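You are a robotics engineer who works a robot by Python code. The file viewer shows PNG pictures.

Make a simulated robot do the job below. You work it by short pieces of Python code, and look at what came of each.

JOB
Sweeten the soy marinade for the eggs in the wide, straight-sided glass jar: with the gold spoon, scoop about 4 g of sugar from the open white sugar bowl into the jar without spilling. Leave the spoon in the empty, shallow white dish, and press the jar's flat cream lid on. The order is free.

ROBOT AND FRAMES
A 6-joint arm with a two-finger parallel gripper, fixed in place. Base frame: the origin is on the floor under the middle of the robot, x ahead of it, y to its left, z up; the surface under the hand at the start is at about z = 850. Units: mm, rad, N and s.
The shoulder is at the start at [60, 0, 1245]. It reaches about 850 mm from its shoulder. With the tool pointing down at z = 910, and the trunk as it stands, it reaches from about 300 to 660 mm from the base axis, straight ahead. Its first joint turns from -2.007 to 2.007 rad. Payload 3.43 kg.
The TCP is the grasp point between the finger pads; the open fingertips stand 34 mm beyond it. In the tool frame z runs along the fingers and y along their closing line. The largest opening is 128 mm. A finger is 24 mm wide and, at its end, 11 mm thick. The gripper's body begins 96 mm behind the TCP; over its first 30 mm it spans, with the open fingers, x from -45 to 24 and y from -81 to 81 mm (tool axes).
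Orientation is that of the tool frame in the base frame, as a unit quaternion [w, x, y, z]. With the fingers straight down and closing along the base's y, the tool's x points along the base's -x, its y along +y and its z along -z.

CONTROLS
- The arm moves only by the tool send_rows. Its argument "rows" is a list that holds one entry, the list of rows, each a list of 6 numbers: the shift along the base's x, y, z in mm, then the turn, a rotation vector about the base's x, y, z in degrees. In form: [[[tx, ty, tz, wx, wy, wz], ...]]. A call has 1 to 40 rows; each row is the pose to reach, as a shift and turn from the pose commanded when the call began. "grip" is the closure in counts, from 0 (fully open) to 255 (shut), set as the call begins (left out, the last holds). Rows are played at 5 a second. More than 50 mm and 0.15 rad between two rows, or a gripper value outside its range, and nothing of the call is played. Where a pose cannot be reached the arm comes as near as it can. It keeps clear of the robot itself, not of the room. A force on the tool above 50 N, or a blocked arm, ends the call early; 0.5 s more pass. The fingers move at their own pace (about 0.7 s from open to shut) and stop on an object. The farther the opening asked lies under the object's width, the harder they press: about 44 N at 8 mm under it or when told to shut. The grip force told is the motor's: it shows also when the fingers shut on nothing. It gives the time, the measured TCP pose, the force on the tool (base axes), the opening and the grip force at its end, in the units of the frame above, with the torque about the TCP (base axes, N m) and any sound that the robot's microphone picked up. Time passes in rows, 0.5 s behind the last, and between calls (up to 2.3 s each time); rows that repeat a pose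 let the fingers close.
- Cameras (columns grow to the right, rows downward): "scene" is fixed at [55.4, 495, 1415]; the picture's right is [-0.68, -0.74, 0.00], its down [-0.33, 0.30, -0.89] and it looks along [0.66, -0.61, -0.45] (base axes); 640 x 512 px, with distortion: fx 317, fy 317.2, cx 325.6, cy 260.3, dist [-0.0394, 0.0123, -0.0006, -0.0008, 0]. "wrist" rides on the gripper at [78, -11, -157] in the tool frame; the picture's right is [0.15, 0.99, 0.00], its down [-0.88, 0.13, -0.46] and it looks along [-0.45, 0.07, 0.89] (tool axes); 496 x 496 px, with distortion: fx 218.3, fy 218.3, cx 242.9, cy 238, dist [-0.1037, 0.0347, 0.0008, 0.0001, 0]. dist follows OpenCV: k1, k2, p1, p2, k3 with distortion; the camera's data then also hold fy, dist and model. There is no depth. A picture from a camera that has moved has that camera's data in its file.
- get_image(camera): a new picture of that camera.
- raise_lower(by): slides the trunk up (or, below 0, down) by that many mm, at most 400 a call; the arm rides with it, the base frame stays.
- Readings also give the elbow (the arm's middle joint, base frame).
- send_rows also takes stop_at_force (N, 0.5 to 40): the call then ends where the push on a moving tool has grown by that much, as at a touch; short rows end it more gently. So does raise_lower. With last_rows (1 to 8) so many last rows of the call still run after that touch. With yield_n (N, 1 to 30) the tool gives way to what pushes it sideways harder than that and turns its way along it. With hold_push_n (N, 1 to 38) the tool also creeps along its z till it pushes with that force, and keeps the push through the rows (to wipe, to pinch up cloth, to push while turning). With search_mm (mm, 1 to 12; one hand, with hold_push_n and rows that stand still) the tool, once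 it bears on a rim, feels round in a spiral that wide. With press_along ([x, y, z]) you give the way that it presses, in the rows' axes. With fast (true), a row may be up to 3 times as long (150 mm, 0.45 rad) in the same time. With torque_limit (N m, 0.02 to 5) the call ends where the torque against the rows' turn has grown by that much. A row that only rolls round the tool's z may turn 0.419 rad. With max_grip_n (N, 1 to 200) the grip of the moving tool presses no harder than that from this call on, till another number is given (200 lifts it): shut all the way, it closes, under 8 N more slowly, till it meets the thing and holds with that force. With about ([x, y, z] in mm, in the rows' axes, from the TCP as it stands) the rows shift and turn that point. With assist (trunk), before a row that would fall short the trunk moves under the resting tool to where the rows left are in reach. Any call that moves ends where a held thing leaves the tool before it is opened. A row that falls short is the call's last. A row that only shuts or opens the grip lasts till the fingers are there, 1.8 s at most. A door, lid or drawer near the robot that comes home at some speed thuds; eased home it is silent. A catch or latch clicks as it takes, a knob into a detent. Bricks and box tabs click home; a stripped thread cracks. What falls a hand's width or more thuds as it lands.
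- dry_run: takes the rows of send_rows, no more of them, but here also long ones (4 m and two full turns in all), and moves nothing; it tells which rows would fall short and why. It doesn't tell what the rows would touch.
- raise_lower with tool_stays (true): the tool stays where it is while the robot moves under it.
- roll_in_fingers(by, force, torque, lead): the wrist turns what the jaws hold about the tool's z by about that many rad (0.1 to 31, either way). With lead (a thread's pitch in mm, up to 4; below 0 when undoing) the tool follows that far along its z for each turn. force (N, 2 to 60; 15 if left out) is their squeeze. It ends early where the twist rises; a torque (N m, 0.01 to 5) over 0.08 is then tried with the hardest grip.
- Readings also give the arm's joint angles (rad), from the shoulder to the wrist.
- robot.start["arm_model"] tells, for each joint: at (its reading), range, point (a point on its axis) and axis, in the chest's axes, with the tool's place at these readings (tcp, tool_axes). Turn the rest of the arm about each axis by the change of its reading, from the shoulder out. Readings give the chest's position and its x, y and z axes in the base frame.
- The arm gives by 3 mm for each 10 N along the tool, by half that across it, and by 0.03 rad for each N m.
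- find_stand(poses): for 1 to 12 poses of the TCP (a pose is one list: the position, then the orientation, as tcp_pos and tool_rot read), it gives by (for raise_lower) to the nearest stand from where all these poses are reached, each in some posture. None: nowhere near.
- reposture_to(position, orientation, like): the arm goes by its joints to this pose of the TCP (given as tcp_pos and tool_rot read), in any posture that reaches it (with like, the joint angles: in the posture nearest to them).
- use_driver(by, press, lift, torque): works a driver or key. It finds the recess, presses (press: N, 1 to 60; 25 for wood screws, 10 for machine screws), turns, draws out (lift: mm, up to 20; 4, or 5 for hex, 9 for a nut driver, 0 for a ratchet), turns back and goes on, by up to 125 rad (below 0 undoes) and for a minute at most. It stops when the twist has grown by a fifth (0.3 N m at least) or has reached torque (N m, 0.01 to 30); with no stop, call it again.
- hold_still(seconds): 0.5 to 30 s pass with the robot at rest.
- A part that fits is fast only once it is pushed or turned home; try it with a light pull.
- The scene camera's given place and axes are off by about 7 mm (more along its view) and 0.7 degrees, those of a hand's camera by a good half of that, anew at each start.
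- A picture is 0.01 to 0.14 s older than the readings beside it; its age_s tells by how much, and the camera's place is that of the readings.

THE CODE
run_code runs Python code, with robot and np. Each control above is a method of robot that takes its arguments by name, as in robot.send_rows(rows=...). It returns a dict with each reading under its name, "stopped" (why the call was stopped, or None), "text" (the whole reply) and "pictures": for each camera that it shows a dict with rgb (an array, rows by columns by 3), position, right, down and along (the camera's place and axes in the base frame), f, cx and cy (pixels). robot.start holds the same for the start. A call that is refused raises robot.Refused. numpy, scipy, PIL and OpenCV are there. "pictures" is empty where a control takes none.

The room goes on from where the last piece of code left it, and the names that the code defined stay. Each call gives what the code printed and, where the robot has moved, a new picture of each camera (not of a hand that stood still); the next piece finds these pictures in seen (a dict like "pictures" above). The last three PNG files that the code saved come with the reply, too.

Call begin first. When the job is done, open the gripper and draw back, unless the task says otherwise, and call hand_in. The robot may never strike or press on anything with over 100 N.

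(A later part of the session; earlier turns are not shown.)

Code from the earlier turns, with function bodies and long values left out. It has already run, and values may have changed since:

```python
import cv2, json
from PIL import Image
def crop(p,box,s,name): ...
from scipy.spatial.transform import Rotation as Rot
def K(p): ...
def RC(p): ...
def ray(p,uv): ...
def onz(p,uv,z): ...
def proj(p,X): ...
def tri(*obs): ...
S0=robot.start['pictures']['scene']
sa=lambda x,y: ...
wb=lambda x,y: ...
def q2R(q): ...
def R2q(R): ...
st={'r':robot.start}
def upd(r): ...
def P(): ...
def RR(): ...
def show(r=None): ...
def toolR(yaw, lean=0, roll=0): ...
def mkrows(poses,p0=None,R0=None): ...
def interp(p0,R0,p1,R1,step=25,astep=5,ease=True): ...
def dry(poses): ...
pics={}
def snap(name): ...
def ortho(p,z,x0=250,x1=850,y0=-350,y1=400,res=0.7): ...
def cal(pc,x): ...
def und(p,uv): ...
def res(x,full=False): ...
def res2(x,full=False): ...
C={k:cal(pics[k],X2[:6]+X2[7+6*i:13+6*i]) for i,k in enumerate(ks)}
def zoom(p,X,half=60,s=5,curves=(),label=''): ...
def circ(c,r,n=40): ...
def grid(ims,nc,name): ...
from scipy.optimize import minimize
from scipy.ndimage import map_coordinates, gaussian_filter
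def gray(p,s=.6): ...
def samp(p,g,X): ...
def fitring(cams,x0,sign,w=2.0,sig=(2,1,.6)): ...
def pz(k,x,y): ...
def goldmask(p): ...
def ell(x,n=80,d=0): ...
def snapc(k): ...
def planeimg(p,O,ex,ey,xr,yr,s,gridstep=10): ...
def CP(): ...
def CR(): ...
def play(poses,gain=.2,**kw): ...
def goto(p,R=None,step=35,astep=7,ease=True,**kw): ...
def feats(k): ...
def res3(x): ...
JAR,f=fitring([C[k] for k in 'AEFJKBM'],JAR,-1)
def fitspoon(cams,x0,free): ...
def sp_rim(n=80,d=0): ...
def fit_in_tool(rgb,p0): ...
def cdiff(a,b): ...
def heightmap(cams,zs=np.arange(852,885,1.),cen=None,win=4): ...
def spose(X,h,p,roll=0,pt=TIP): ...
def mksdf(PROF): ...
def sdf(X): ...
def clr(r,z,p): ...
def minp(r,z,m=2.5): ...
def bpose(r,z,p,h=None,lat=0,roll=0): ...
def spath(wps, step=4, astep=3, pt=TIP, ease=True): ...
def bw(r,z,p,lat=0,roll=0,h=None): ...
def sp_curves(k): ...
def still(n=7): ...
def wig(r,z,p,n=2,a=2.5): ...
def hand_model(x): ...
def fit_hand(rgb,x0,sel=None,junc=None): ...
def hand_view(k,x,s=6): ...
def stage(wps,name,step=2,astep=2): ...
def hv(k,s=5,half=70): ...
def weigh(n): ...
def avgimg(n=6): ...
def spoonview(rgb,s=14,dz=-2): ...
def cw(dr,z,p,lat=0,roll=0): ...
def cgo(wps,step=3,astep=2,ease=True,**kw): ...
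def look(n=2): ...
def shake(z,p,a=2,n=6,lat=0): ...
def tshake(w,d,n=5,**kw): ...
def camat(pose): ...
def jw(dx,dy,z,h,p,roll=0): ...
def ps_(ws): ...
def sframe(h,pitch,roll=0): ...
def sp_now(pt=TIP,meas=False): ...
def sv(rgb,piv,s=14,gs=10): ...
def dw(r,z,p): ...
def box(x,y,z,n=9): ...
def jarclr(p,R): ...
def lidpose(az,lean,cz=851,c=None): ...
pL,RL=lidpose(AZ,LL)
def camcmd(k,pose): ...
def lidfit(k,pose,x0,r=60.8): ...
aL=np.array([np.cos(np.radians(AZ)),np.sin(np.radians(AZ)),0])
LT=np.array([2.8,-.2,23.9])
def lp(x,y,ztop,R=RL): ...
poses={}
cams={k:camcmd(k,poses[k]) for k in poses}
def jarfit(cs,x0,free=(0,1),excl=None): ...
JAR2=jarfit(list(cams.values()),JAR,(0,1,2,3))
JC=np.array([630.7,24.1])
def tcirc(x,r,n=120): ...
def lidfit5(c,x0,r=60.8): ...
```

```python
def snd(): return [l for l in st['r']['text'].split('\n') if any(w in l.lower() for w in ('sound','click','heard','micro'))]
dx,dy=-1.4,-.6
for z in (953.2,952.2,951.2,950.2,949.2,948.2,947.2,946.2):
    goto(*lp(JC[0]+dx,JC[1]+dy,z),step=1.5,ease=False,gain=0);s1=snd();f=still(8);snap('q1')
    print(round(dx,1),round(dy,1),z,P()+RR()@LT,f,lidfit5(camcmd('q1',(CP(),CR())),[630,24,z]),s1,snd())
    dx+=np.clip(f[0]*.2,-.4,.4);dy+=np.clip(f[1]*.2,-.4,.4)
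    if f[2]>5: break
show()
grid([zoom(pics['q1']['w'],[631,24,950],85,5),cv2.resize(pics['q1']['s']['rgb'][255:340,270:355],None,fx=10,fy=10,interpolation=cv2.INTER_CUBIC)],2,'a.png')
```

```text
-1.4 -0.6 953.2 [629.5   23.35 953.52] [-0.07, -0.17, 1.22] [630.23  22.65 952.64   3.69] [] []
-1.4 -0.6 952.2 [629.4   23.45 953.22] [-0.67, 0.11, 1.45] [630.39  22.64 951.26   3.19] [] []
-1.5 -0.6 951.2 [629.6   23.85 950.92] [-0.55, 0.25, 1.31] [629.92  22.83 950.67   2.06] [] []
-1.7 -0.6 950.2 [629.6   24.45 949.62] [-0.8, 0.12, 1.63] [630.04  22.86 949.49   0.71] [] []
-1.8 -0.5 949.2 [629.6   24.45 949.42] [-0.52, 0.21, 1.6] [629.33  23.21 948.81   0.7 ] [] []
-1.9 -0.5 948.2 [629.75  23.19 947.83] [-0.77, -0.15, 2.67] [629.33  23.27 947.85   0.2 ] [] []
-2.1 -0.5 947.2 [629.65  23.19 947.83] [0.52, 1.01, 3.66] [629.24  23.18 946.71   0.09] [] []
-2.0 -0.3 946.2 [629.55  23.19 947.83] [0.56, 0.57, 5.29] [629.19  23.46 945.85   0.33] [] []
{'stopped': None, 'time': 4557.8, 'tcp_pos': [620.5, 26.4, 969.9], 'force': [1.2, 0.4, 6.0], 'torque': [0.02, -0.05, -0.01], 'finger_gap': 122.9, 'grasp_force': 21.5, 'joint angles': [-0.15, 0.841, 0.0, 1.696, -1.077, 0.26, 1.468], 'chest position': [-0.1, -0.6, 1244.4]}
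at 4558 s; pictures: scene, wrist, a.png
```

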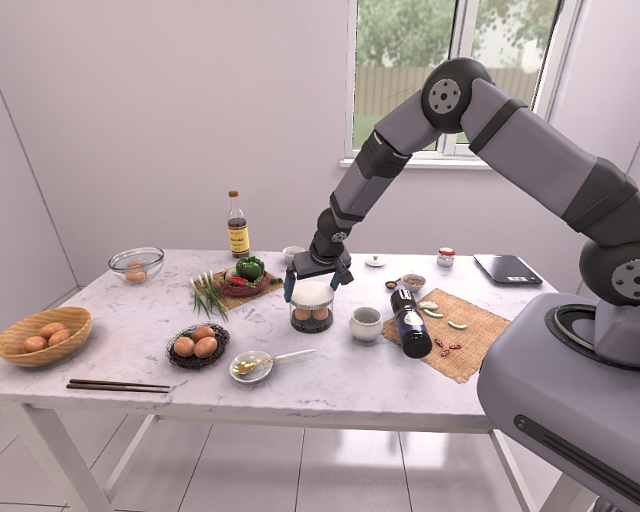

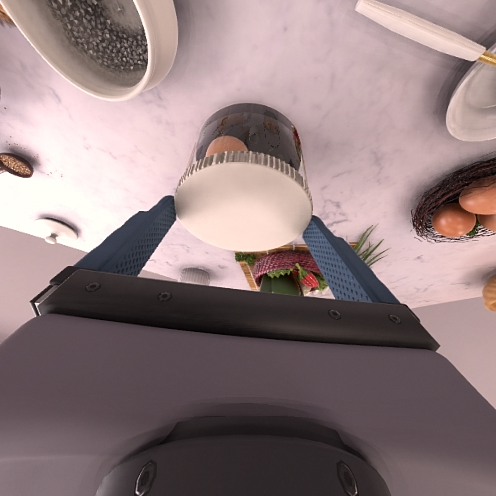

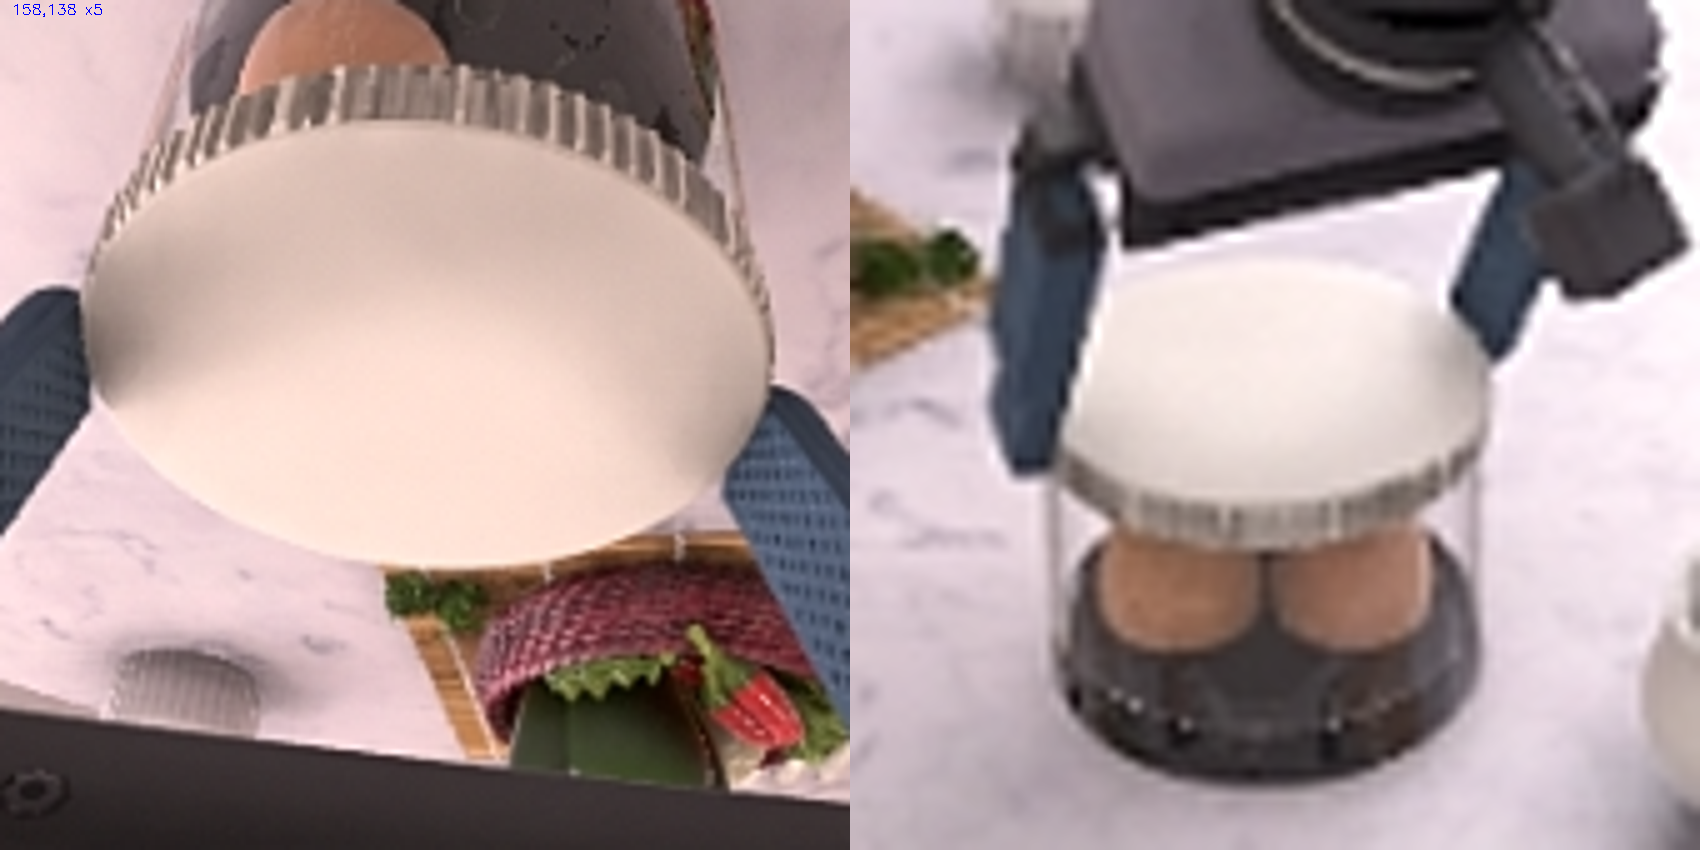

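```python
goto(*lp(JC[0]+dx,JC[1]+dy,947.6),step=1.5,ease=False,gain=0);print(still(6))
play([(CP(),CR())]*6,gain=0,grip=0,max_grip_n=200);show();print(st['r']['mean force'])
goto(CP()+[0,0,20],step=3,gain=.1);goto(CP()+[0,0,50],step=12,gain=.2);snapc('r0');pr0=(CP(),CR())
print(lidfit5(camcmd('r0',pr0),[630,24,948]))
Rv=toolR(180)
dry([(np.array([630,24,1030.]),Rv),(np.array([630,24,990.]),Rv),(np.array([630,24,965.]),Rv)])
goto([630,24,1030],Rv,step=12,astep=4,gain=.3);snapc('r1');print(lidfit5(camcmd('r1',(CP(),CR())),[630,24,948]))
goto([630,24,1000],Rv,step=8,grip=255,gain=.3);show();snapc('r2')
grid([zoom(C['r0'],[631,24,950],85,5,[circ([630.5,24,948],60.8)]),cv2.resize(pics['r0']['s']['rgb'][255:340,270:355],None,fx=10,fy=10,interpolation=cv2.INTER_CUBIC)],2,'a.png')
```

```text
[-0.69, -0.33, 3.51]
{'stopped': None, 'time': 4561.1, 'tcp_pos': [620.6, 26.9, 968.9], 'force': [-0.2, 1.0, -0.2], 'torque': [0.0, -0.02, 0.01], 'finger_gap': 128.1, 'grasp_force': 0.0, 'joint angles': [-0.152, 0.846, 0.0, 1.693, -1.084, 0.265, 1.484], 'chest position': [0.5, -0.9, 1245.1]}
[-0.03, -0.03, 0.61]
[629.41  22.91 949.93   0.05]
every row is in reach
[629.82  23.55 950.86   1.03]
{'stopped': None, 'time': 4571.2, 'tcp_pos': [631.7, 24.3, 998.9], 'force': [-0.5, 0.3, -0.3], 'torque': [0.0, -0.01, 0.01], 'finger_gap': 0.0, 'grasp_force': 34.2, 'joint angles': [-0.042, 1.112, 0.0, 0.892, 0.002, 1.14, 0.04], 'chest position': [0.5, -0.9, 1245.1]}
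at 4572 s; pictures: scene, wrist, a.png
```

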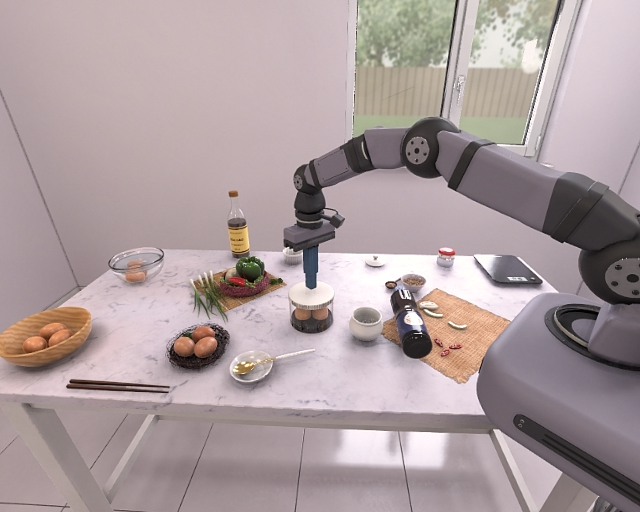

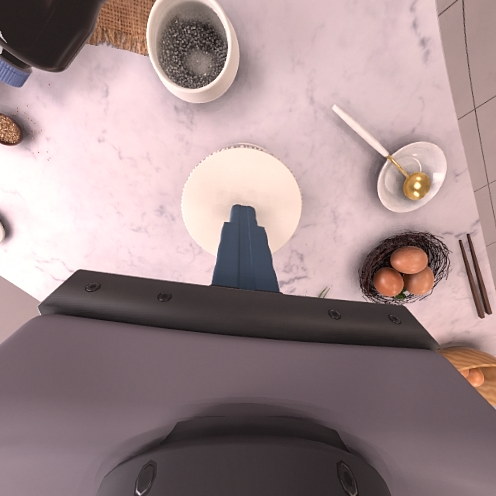

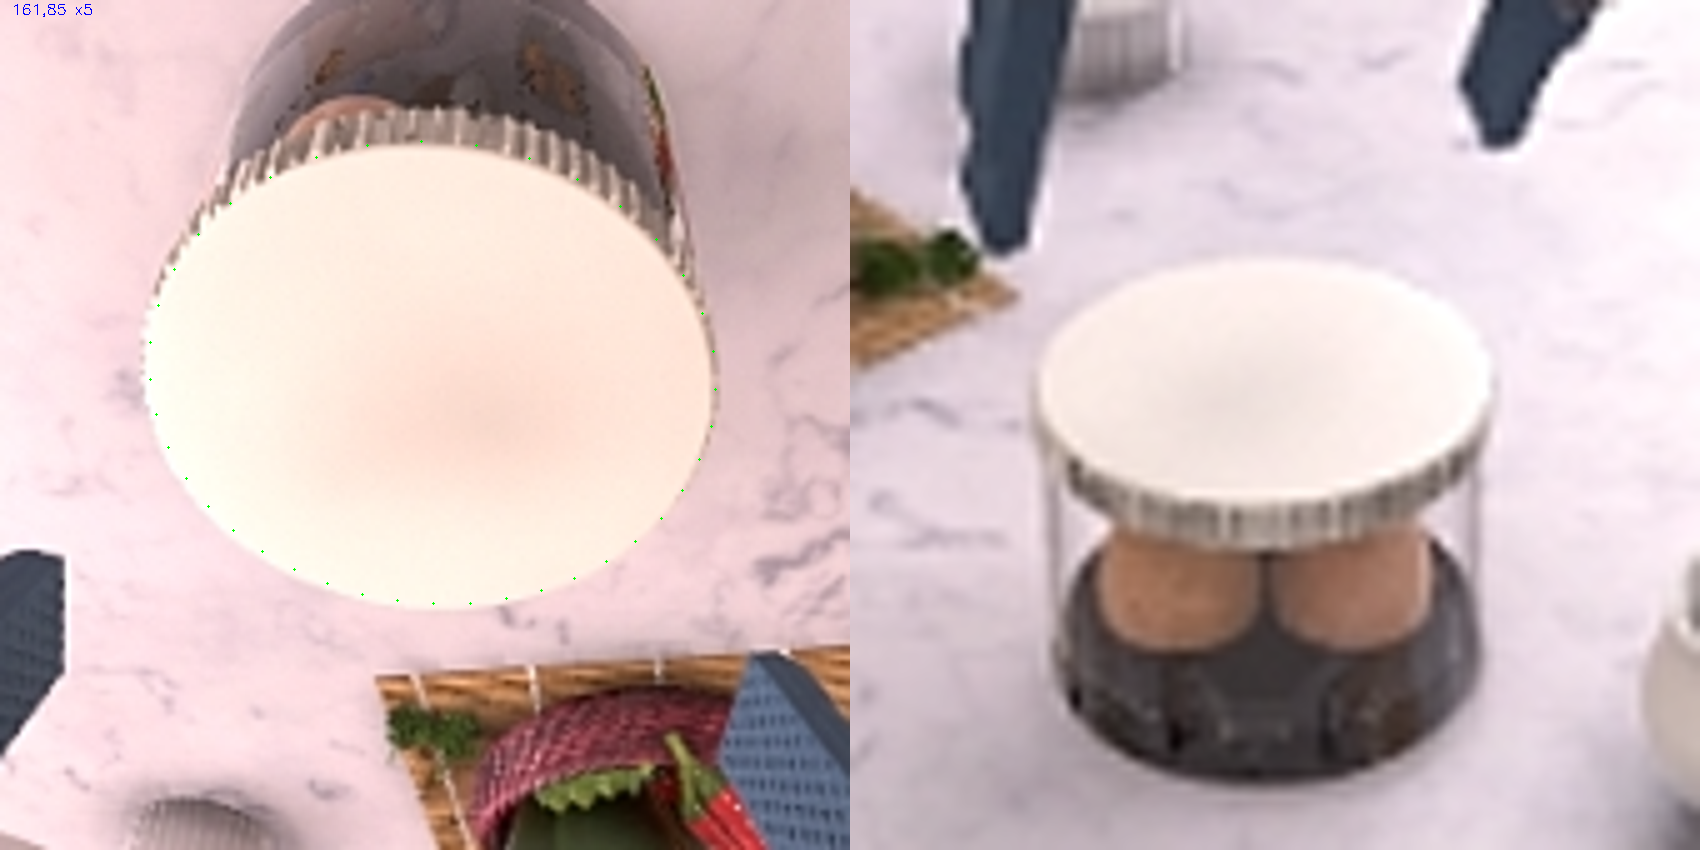

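```python
PC=[629.8,23.5]
goto(PC+[986],Rv,step=4,gain=.2);print(still(6))
base_keys=set(st['r'].keys())
for z in np.arange(984,964,-1.2):
    r=play([(np.array(PC+[z]),Rv)]*5,gain=0) if False else upd(robot.send_rows(rows=[mkrows([(np.array(PC+[z]),Rv)]*5,CP(),CR())]))
    if r['stopped']: print(r['text']);st['cmd']=(P(),RR());break
    st['cmd']=(np.array(PC+[z]),Rv)
    print(round(z,1),P()-[0,0,34],r.get('mean force'),{k:r[k] for k in set(r)-base_keys},snd())
    if r['mean force'][2]>33: break
snap('r3')
Image.fromarray(np.hstack([cv2.resize(pics[k]['s']['rgb'][255:340,270:355],None,fx=10,fy=10,interpolation=cv2.INTER_CUBIC) for k in ['r2','r3']])).save('a.png')
```

```text
[0.14, 0.07, 0.2]
984.0 [629.  23. 951.] [0.15, -0.21, -0.11] {} []
982.8 [629.7  23.7 949.5] [0.25, 0.03, -0.16] {} []
981.6 [629.7  23.3 948.3] [-0.04, 0.12, -0.13] {} []
980.4 [629.7  23.3 948.3] [-0.1, 0.34, 2.21] {} []
979.2 [629.7  23.3 948.2] [-0.21, 0.0, 3.81] {} []
978.0 [629.7  23.3 948.2] [0.02, 0.08, 5.55] {} []
976.8 [629.7  23.3 948.2] [-0.55, -0.05, 8.69] {} []
975.6 [629.7  23.3 948.2] [-1.12, -0.03, 10.14] {} []
974.4 [629.7  23.3 948.1] [-1.17, -0.3, 12.05] {} []
973.2 [629.7  23.3 948.1] [-1.73, -0.27, 13.78] {} []
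972.0 [629.7  23.3 948.1] [-2.3, -0.03, 15.16] {} []
970.8 [629.7  23.3 948.1] [-2.41, 0.13, 18.45] {} []
969.6 [629.7  23.3 948.1] [-2.99, -0.12, 19.68] {} []
968.4 [629.7  23.3 948. ] [-3.34, -0.02, 21.68] {} []
967.2 [629.8  23.3 948. ] [-3.07, -0.31, 23.38] {} []
966.0 [629.8  23.3 948. ] [-3.65, -0.08, 25.21] {} []
964.8 [629.8  23.3 948. ] [-3.95, -0.08, 26.61] {} []
at 4594 s; pictures: scene, wrist, a.png
```

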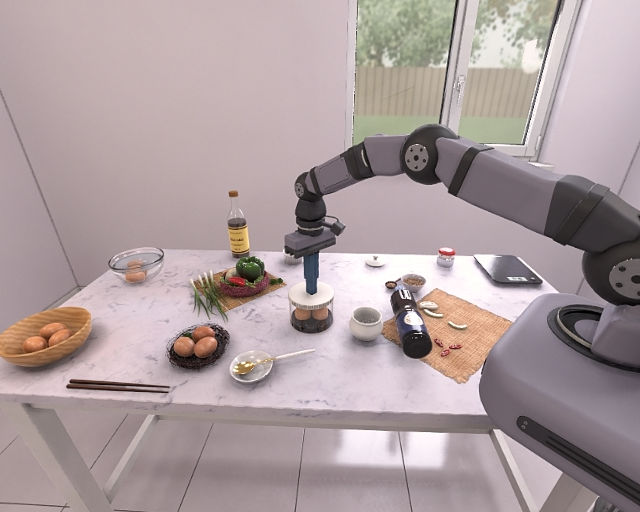

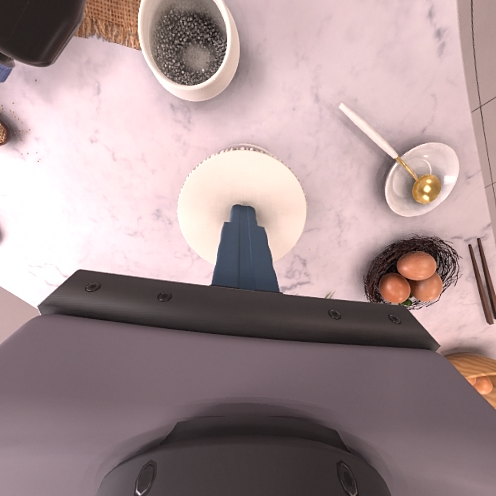

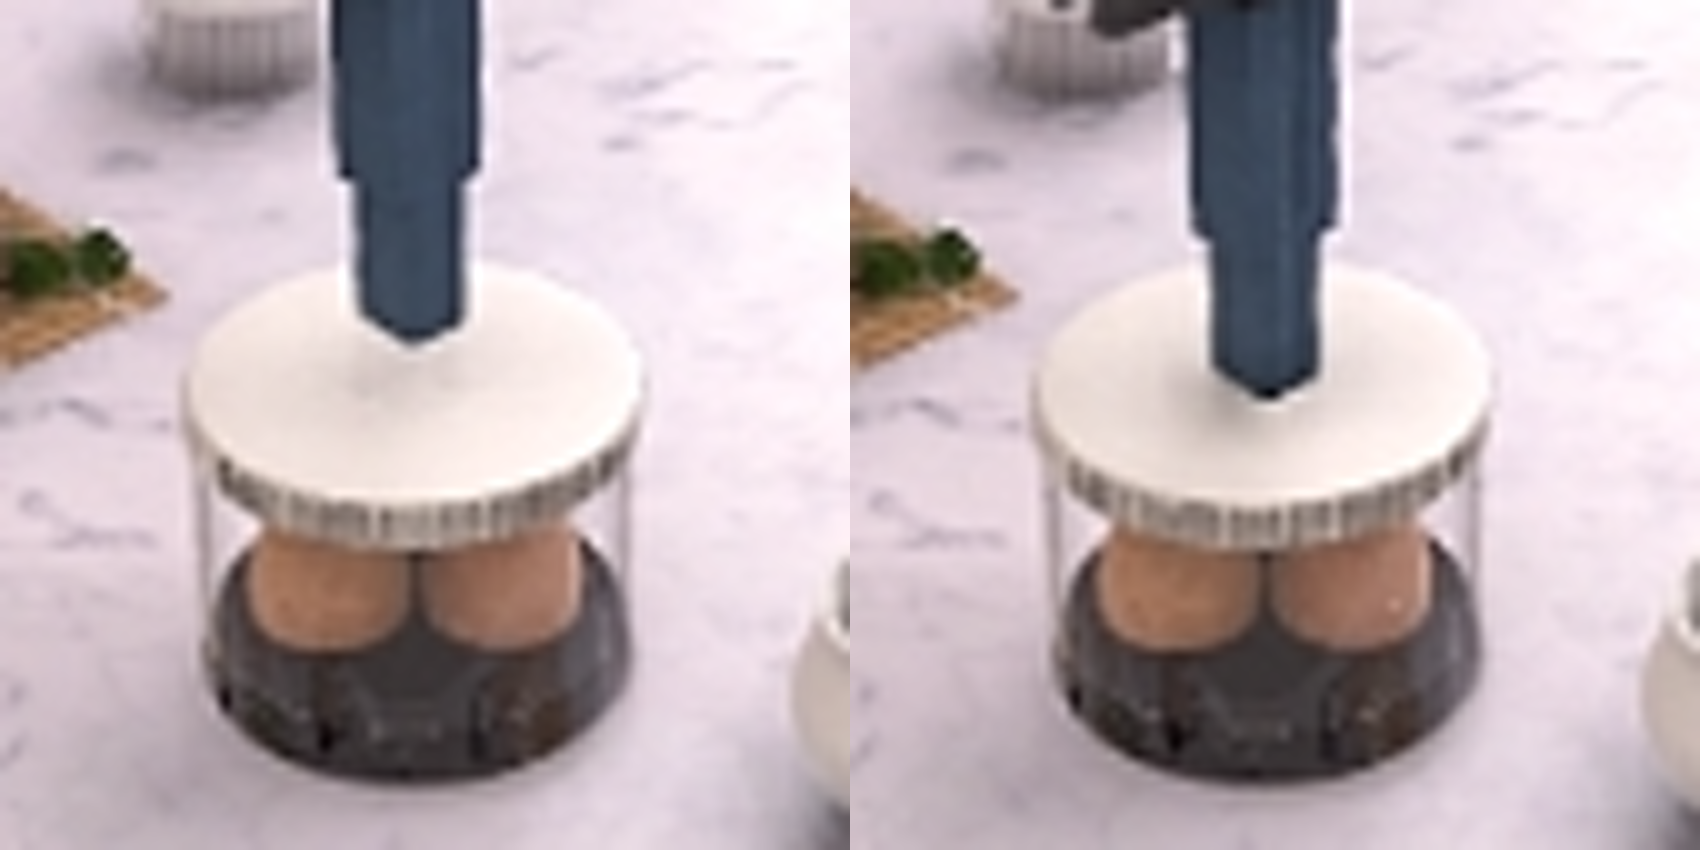

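```python
x=PC[0]
for z in np.arange(963.3,950,-1.5):
    x+=np.clip(st['r']['mean force'][0]*.12,-.5,.5)
    r=upd(robot.send_rows(rows=[mkrows([(np.array([x,PC[1],z]),Rv)]*5,CP(),CR())]))
    if r['stopped']: print(r['text']);st['cmd']=(P(),RR());break
    st['cmd']=(np.array([x,PC[1],z]),Rv)
    print(round(z,1),P()-[0,0,34],r.get('mean force'),{k:r[k] for k in set(r)-base_keys},snd())
    if r['mean force'][2]>39: break
print(r['text'])
snap('r4')
r=upd(robot.send_rows(rows=[mkrows(interp(CP(),CR(),PC+[990],Rv,step=4),CP(),CR())]));st['cmd']=(np.array(PC+[990.]),Rv);show()
goto(PC+[1030],Rv,step=10,gain=.5);snapc('r5')
Image.fromarray(np.hstack([cv2.resize(pics[k]['s']['rgb'][270:340,280:345],None,fx=9,fy=9,interpolation=cv2.INTER_CUBIC) for k in ['r0','r4','r5']])).save('a.png')
```

```text
963.3 [629.7  23.3 948. ] [-2.61, 0.06, 29.5] {} []
961.8 [629.7  23.3 948. ] [-2.76, -0.32, 31.51] {} []
960.3 [629.7  23.3 947.9] [-3.12, 0.06, 34.44] {} []
958.8 [629.7  23.3 947.9] [-3.09, 0.2, 35.82] {} []
957.3 [629.7  23.3 947.9] [-2.47, -1.17, 39.12] {} []
time: 4599.3
tcp_pos: [629.7, 23.3, 981.9]
tool_rot: [0.007, 0.001, 1.0, 0.0]
force: [-2.8, -0.7, 38.1]
mean force: [-2.47, -1.17, 39.12]
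torque: [-0.04, 0.33, 0.02]
finger_gap: 0.0
grasp_force: 34.6
joint angles: [-0.042, 1.15, 0.0, 0.887, 0.0, 1.096, 0.042]
elbow: [342.7, 14.2, 1334.6]
joints allow a turn about the tool's z of: [2.967, -2.967]
trunk travel left (down, up): [-925.0, 65.0]
chest position: [-4.3, -0.7, 1245.6]
chest axes: [[1.0, 0.0, 0.0043], [0.0, 1.0, 0.0003], [-0.0043, -0.0003, 1.0]]
{'stopped': None, 'time': 4602.2, 'tcp_pos': [630.2, 21.8, 991.0], 'force': [-0.2, 0.2, -0.4], 'torque': [0.02, 0.03, 0.02], 'finger_gap': 0.0, 'grasp_force': 34.0, 'joint angles': [-0.04, 1.121, 0.0, 0.904, 0.002, 1.119, 0.038], 'chest position': [0.8, -0.1, 1244.8]}
at 4604 s; pictures: scene, wrist, a.png
```

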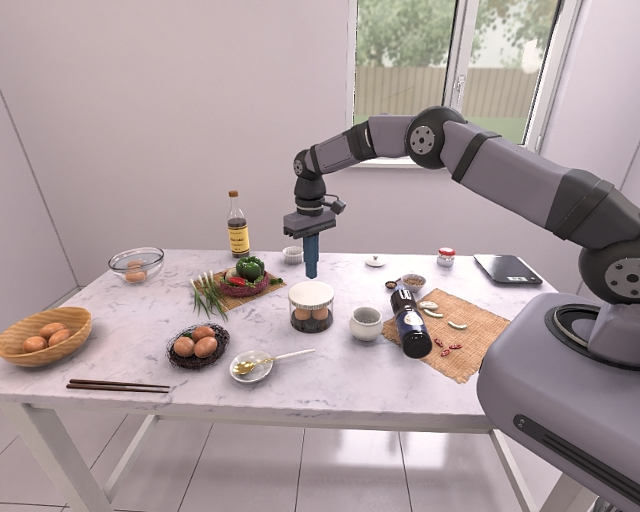

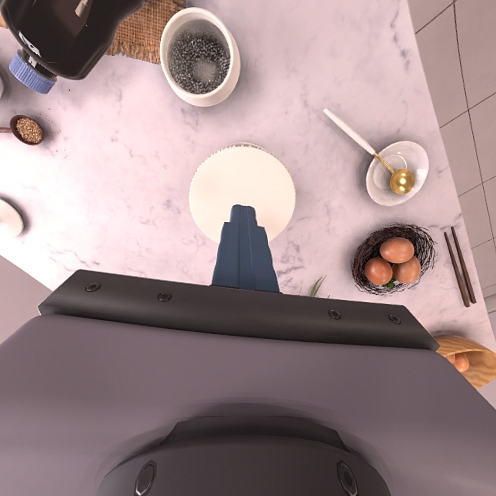

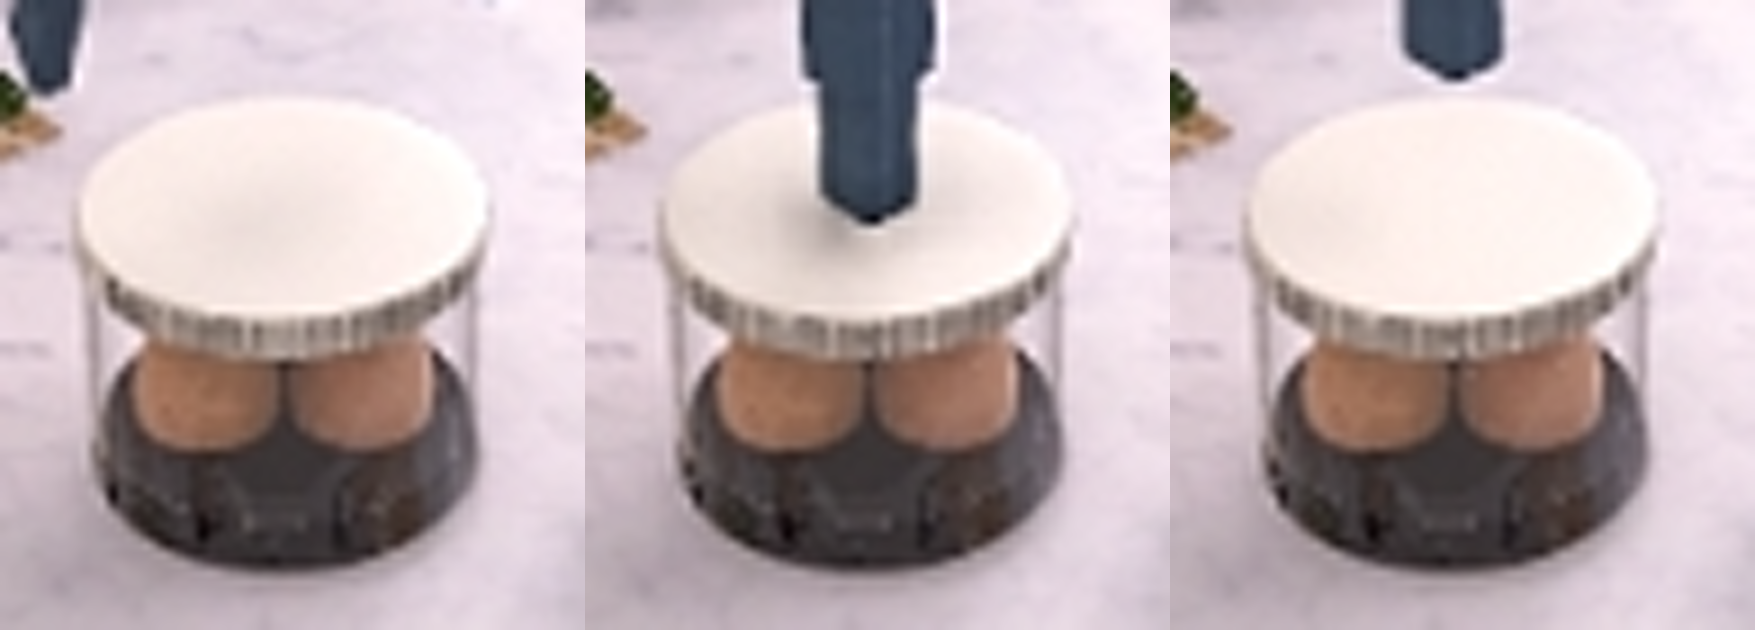

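```python
play([(CP(),CR())]*5,grip=0,gain=.3)
goto(PC+[992],Rv,step=8,gain=.3);still(5);snap('r6');c=camcmd('r6',(CP(),CR()));X6=lidfit('r6',(CP(),CR()),[630,23.5,948]);print(X6,CP(),P())
tg=np.array([X6[0],X6[1]-.1,992])
for z in (985,980,976,972.5,970):
    tg[2]=z;goto(tg,Rv,step=2,ease=False,gain=0);f=still(6);print(z,P(),f)
    if f[2]>1.2: break
else:
    r=play([(CP(),CR())]*9,gain=0,grip=255,max_grip_n=15);print(r['finger_gap'],r['grasp_force'],r['mean force']);snap('r7')
    for dz in (.6,1.2,1.8,2.4,3):
        play([(tg+[0,0,dz],Rv)]*2,gain=0);f=still(8);print(dz,P(),f,snd())
        if f[2]<-2: break
    snap('r8')
    Image.fromarray(np.hstack([cv2.resize(pics[k]['s']['rgb'][270:340,280:345],None,fx=9,fy=9,interpolation=cv2.INTER_CUBIC) for k in ['r7','r8']])).save('a.png')
```

```text
[630.92  22.94 948.88] [630.19  23.53 992.18] [631.1  23.6 993. ]
985 [630.1  22.3 985.7] [-0.08, -0.04, -0.01]
980 [631.6  23.1 979.5] [-0.2, -0.07, 0.01]
976 [630.7  21.8 974.8] [-0.26, 0.03, -0.05]
972.5 [632.6  22.9 971.9] [0.05, -0.07, 0.09]
970 [631.   22.6 970.2] [-0.01, -0.14, 0.13]
122.5 12.6 [-1.25, 1.35, 0.29]
0.6 [630.5  23.  970.1] [-1.86, 1.77, -0.07] []
1.2 [630.5  23.1 970.1] [-0.12, 0.27, -2.45] []
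at 4627 s; pictures: scene, wrist, a.png
```

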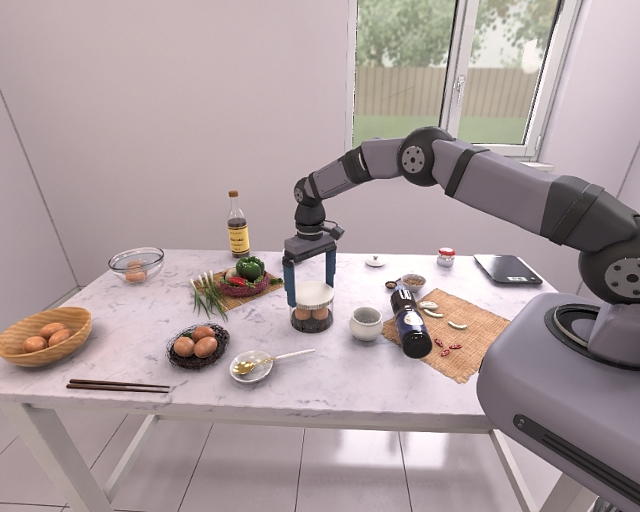

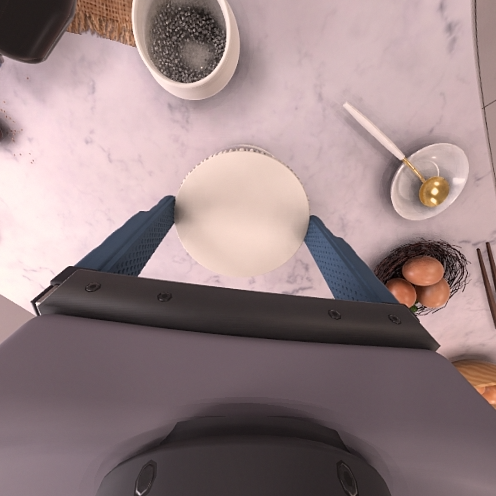

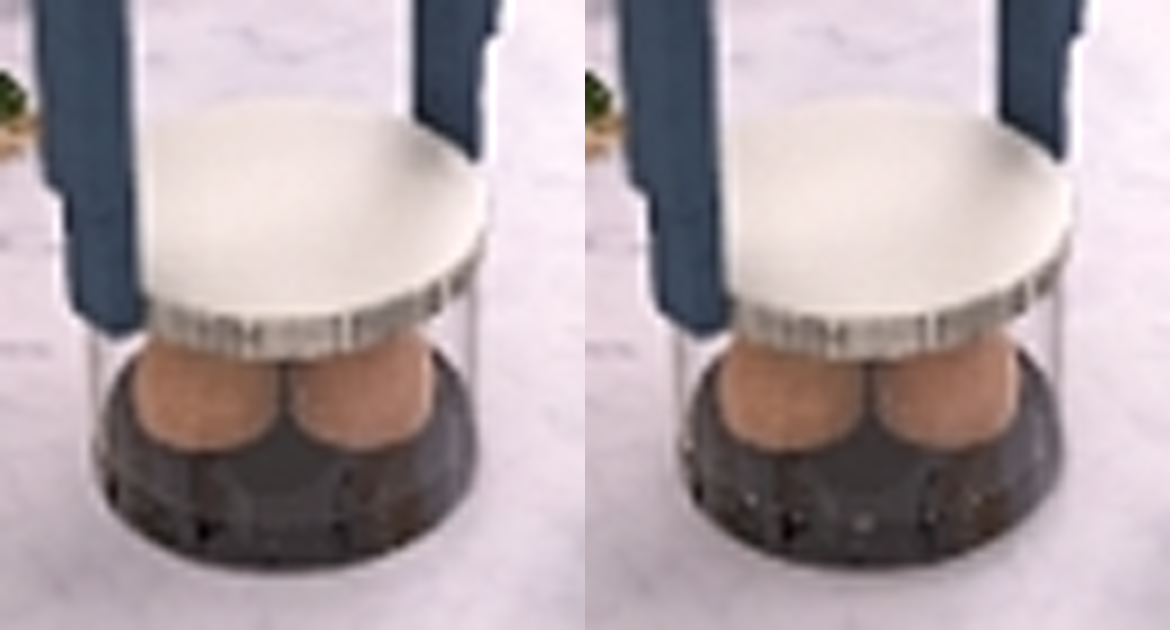

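```python
play([(tg+[0,0,.2],Rv)]*4,gain=0)
play([(CP(),CR())]*6,gain=0,grip=0,max_grip_n=200);show()
goto(tg+[0,0,18],Rv,step=3,gain=.1);goto([630,23.3,1005],Rv,step=8,gain=.1)
play([(CP(),CR())]*6,gain=0,grip=255)
goto([630,23.3,984],Rv,step=5,gain=.1)
for z in (980,975,970,965,961):
    r=upd(robot.send_rows(rows=[mkrows(interp(CP(),CR(),[629.6,23.3,z],Rv,step=2,ease=False)+[(np.array([629.6,23.3,z]),Rv)]*4,CP(),CR())]))
    if r['stopped']: print(r['text']);st['cmd']=(P(),RR());break
    st['cmd']=(np.array([629.6,23.3,z]),Rv);print(z,P()-[0,0,34],r.get('mean force'))
r=upd(robot.send_rows(rows=[mkrows(interp(CP(),CR(),PC+[992],Rv,step=4),CP(),CR())]));st['cmd']=(np.array(PC+[992.]),Rv)
goto([625,23,1040],Rv,step=12,gain=.3)
goto([600,0,1070],toolR(180,-20),step=15,grip=0);snapc('z0')
goto([520,60,1040],toolR(270,0),step=20);snapc('z1')
goto([540,150,1040],toolR(150,0),step=20);snapc('z2')
goto([430,-100,1220],toolR(180,0),step=25);snapc('z3');show()
Image.fromarray(np.vstack([cv2.resize(C[k]['rgb'][:270],None,fx=2.6,fy=2.6,interpolation=cv2.INTER_CUBIC) for k in ['z0','z1']])).save('a.png')
Image.fromarray(cv2.resize(C['z2']['rgb'][:270],None,fx=3,fy=3,interpolation=cv2.INTER_CUBIC)).save('b.png')
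Image.fromarray(np.vstack([cv2.resize(i[180:420,0:560],None,fx=2.6,fy=2.6,interpolation=cv2.INTER_CUBIC) for i in (S0['rgb'],pics['z3']['s']['rgb'])])).save('c.png')
```

```text
{'stopped': None, 'time': 4629.2, 'tcp_pos': [630.5, 23.1, 970.0], 'force': [0.4, 0.4, -0.2], 'torque': [0.0, 0.0, 0.01], 'finger_gap': 128.0, 'grasp_force': 0.1, 'joint angles': [-0.042, 1.161, 0.0, 0.894, -0.003, 1.086, 0.044], 'chest position': [0.7, -0.1, 1244.8]}
980 [629.7  22.9 949.2] [-0.06, -1.16, 3.6]
975 [629.7  22.9 949.1] [-1.54, -0.59, 11.46]
970 [629.7  22.9 949. ] [-3.25, -0.24, 19.86]
965 [629.7  22.9 948.9] [-4.38, -0.26, 27.62]
961 [629.7  22.9 948.8] [-5.21, -0.37, 32.88]
{'stopped': None, 'time': 4666.6, 'tcp_pos': [430.8, -99.2, 1220.1], 'force': [-0.4, 0.5, -0.5], 'torque': [0.01, 0.02, 0.02], 'finger_gap': 127.8, 'grasp_force': 0.0, 'joint angles': [0.264, 0.168, 0.0, 1.719, 0.0, 1.255, -0.262], 'chest position': [-0.2, 0.5, 1245.1]}
at 4667 s; pictures: scene, wrist, a.png, b.png, c.png
```

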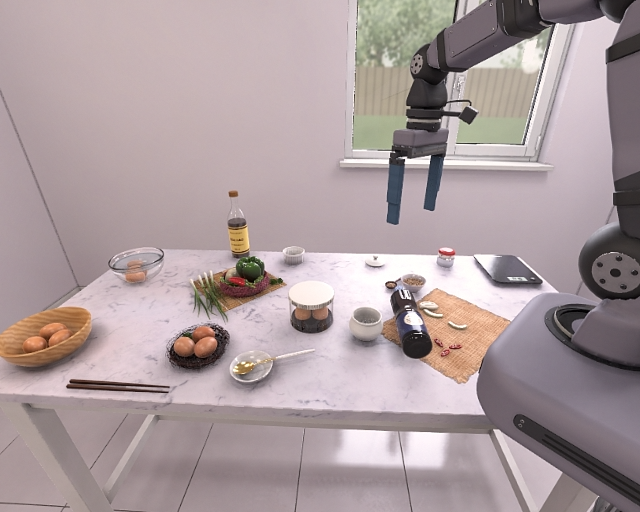

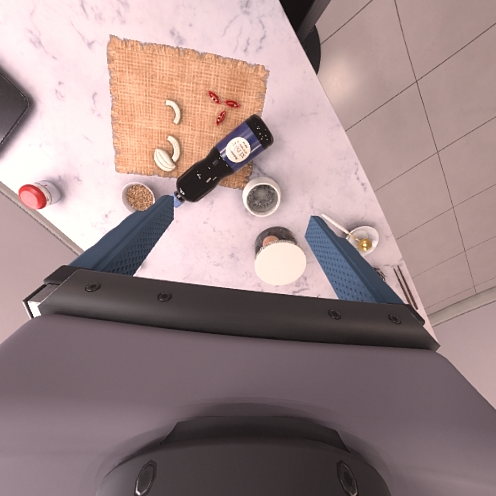

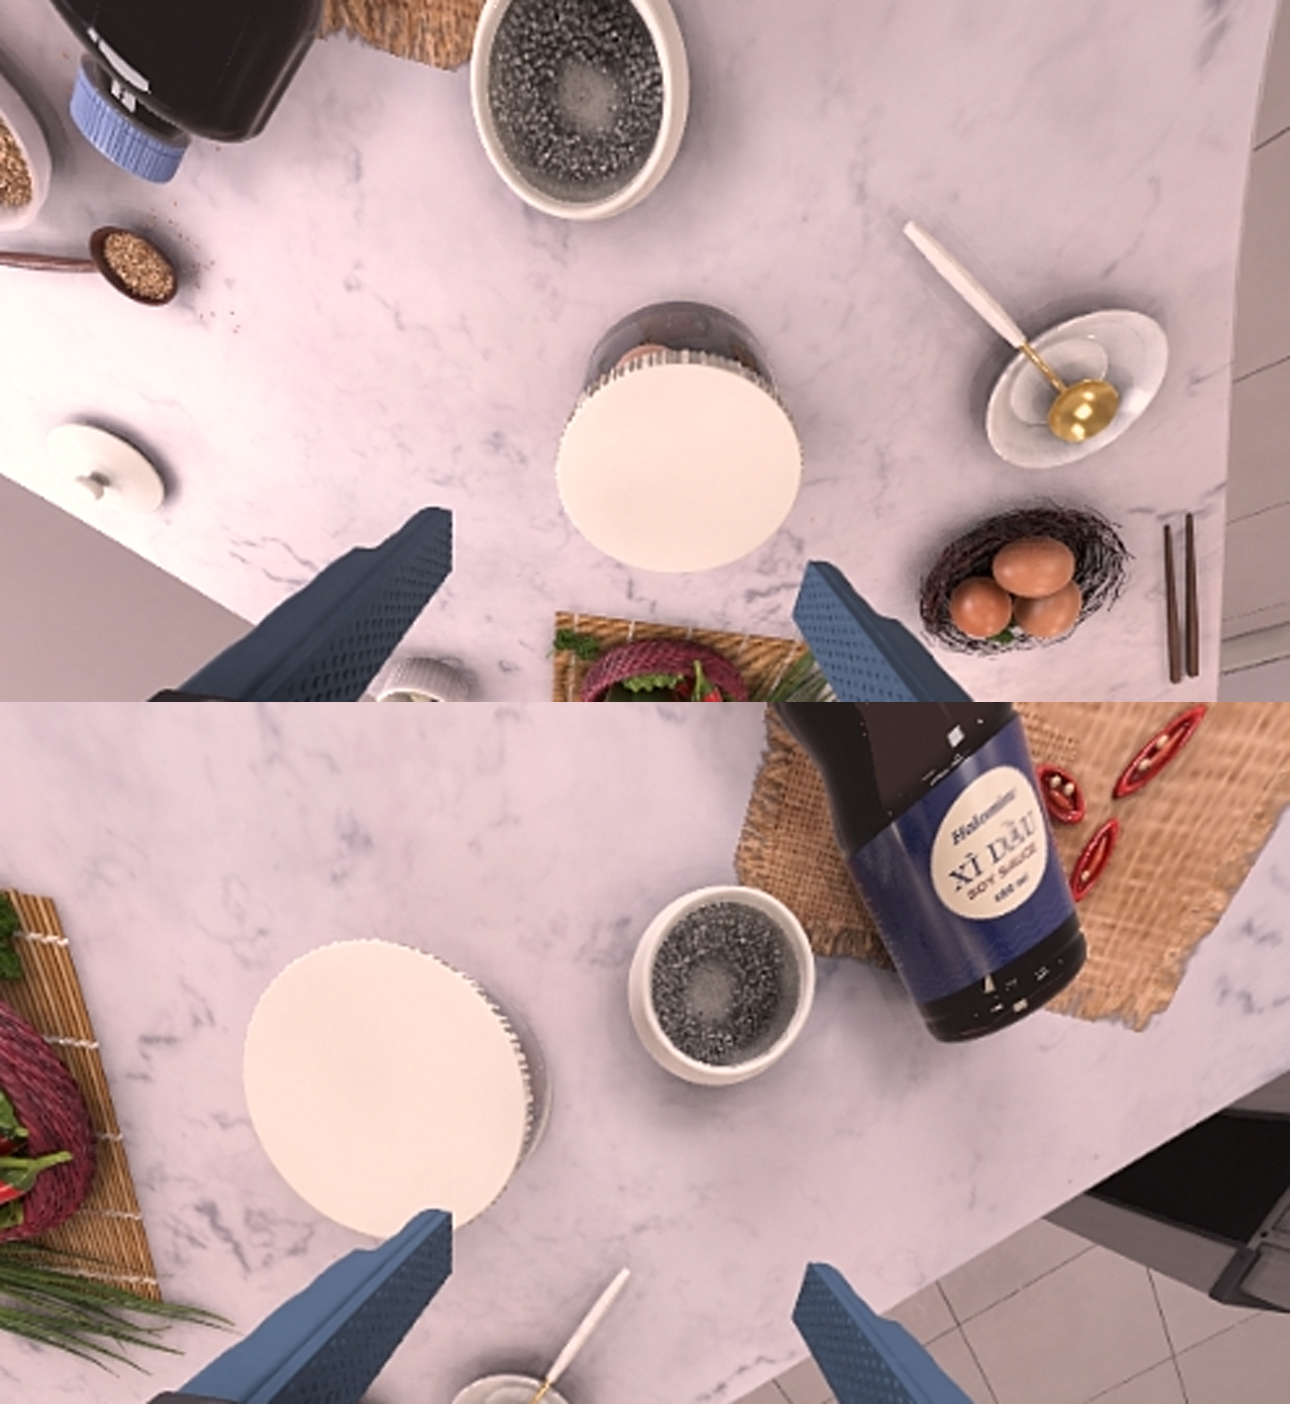

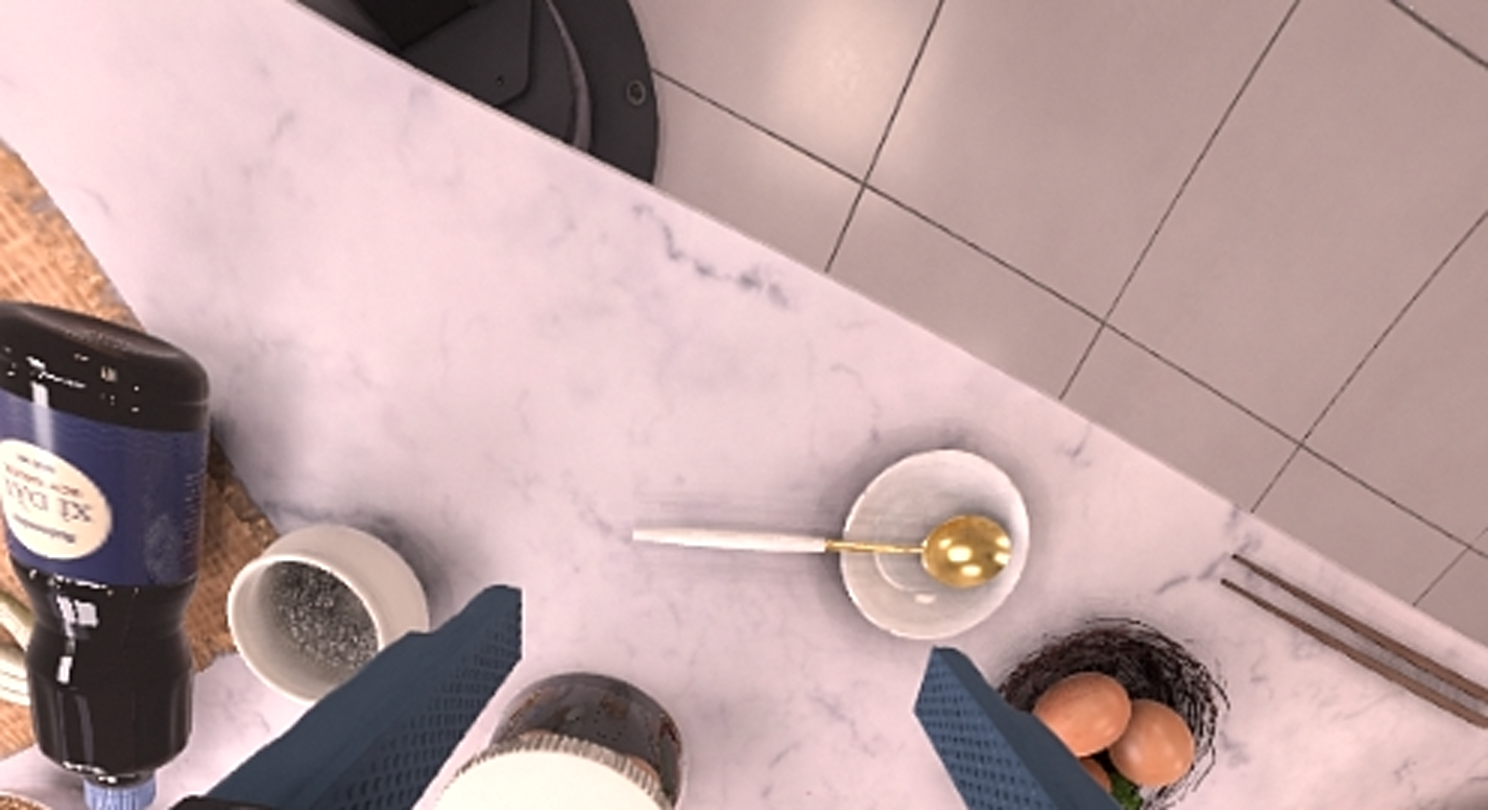

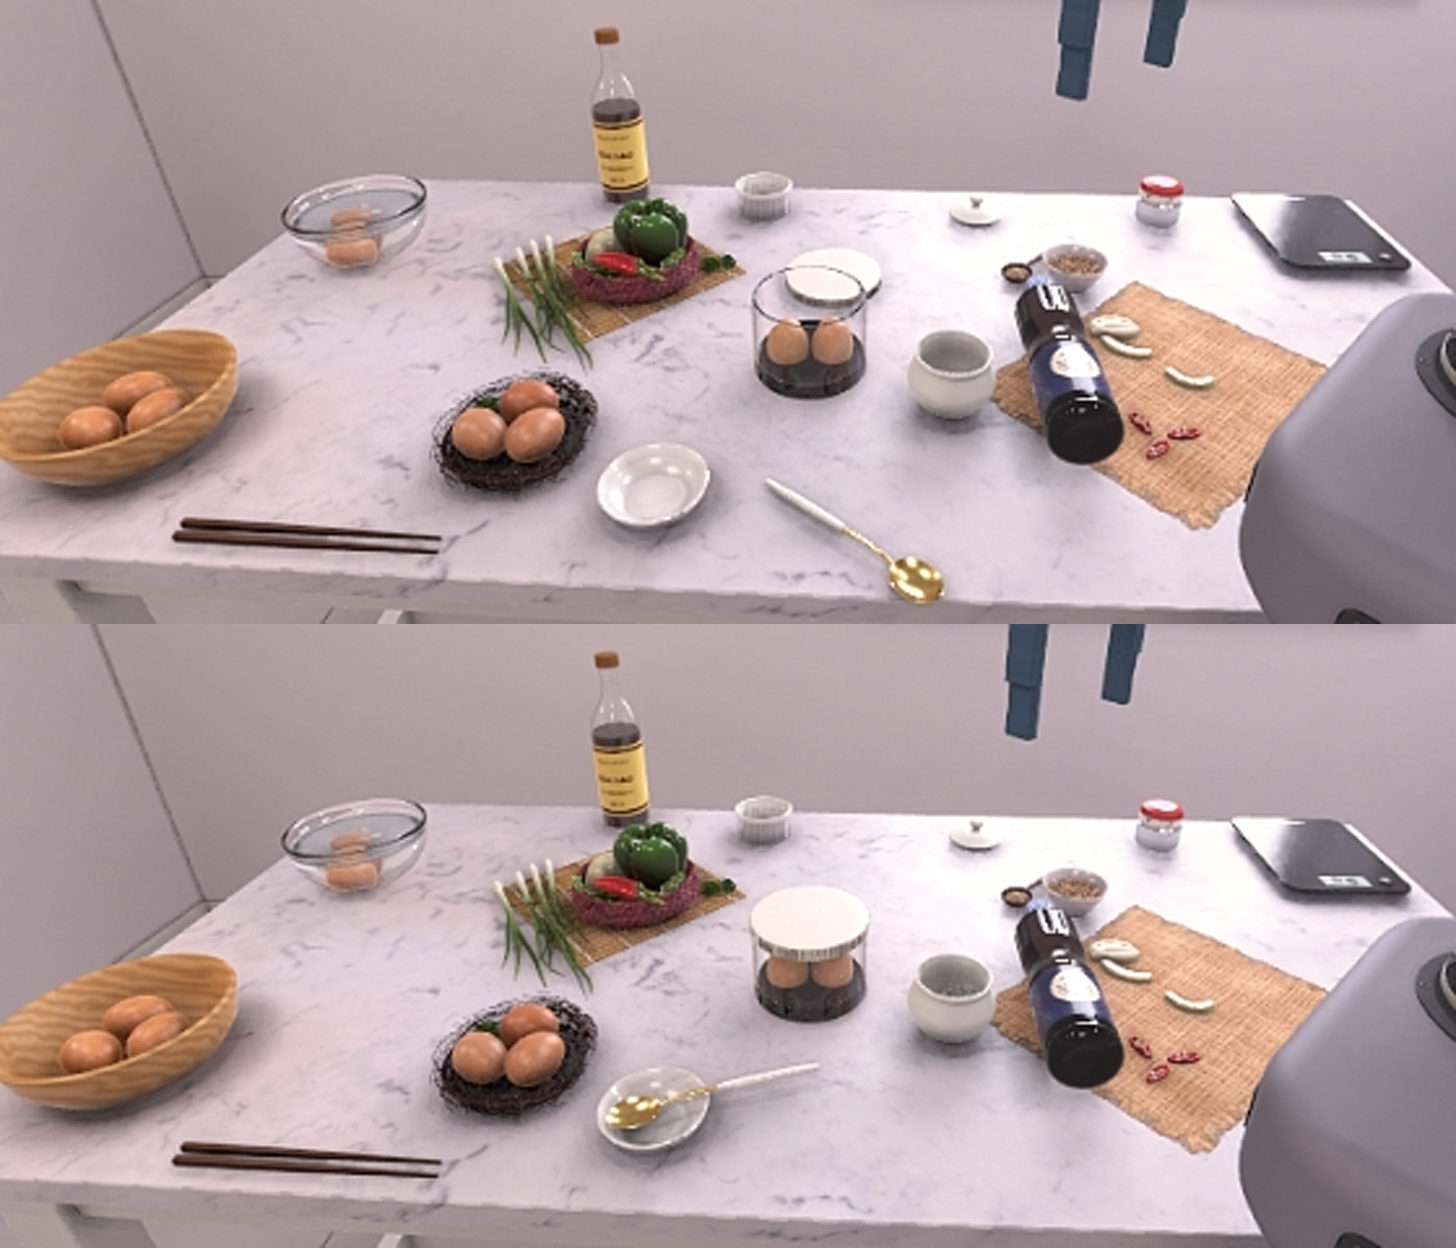

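```python
upd(robot.hold_still(seconds=5));snap('z4')
def shift(a,b,box):
    A,B=[pics[k]['s']['rgb'][box[0]:box[1],box[2]:box[3]].astype('f4').mean(2) for k in (a,b)]
    w=np.eye(2,3,dtype='f4');cv2.findTransformECC(A,B,w,cv2.MOTION_TRANSLATION,(3,100,1e-6),None,1);return w[:,2]
print('lid front edge px',shift('r5','z4',(299,311,294,330)),shift('r4','z4',(299,311,294,330)),'jar foot',shift('r5','z4',(324,337,290,335)))
print('spoon',shift('r5','z4',(344,380,232,318)))
```

```text
lid front edge px [ 0.09 -0.12] [ 0.02 -0.18] jar foot [ 0.04 -0.17]
spoon [0.02 0.02]
at 4672 s; pictures: scene, wrist
```

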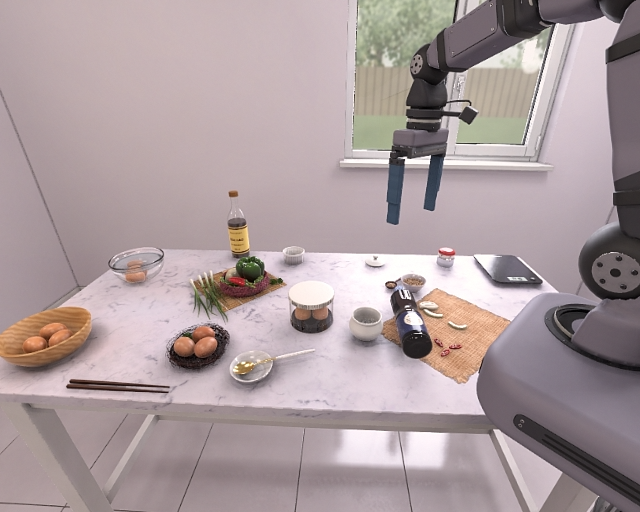

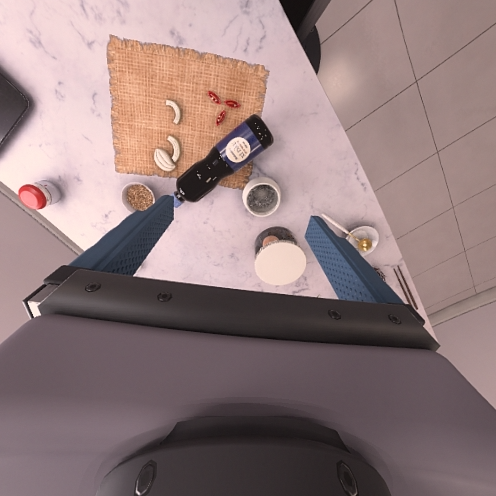

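Request:
hand_in()

```text
Handed in.
```

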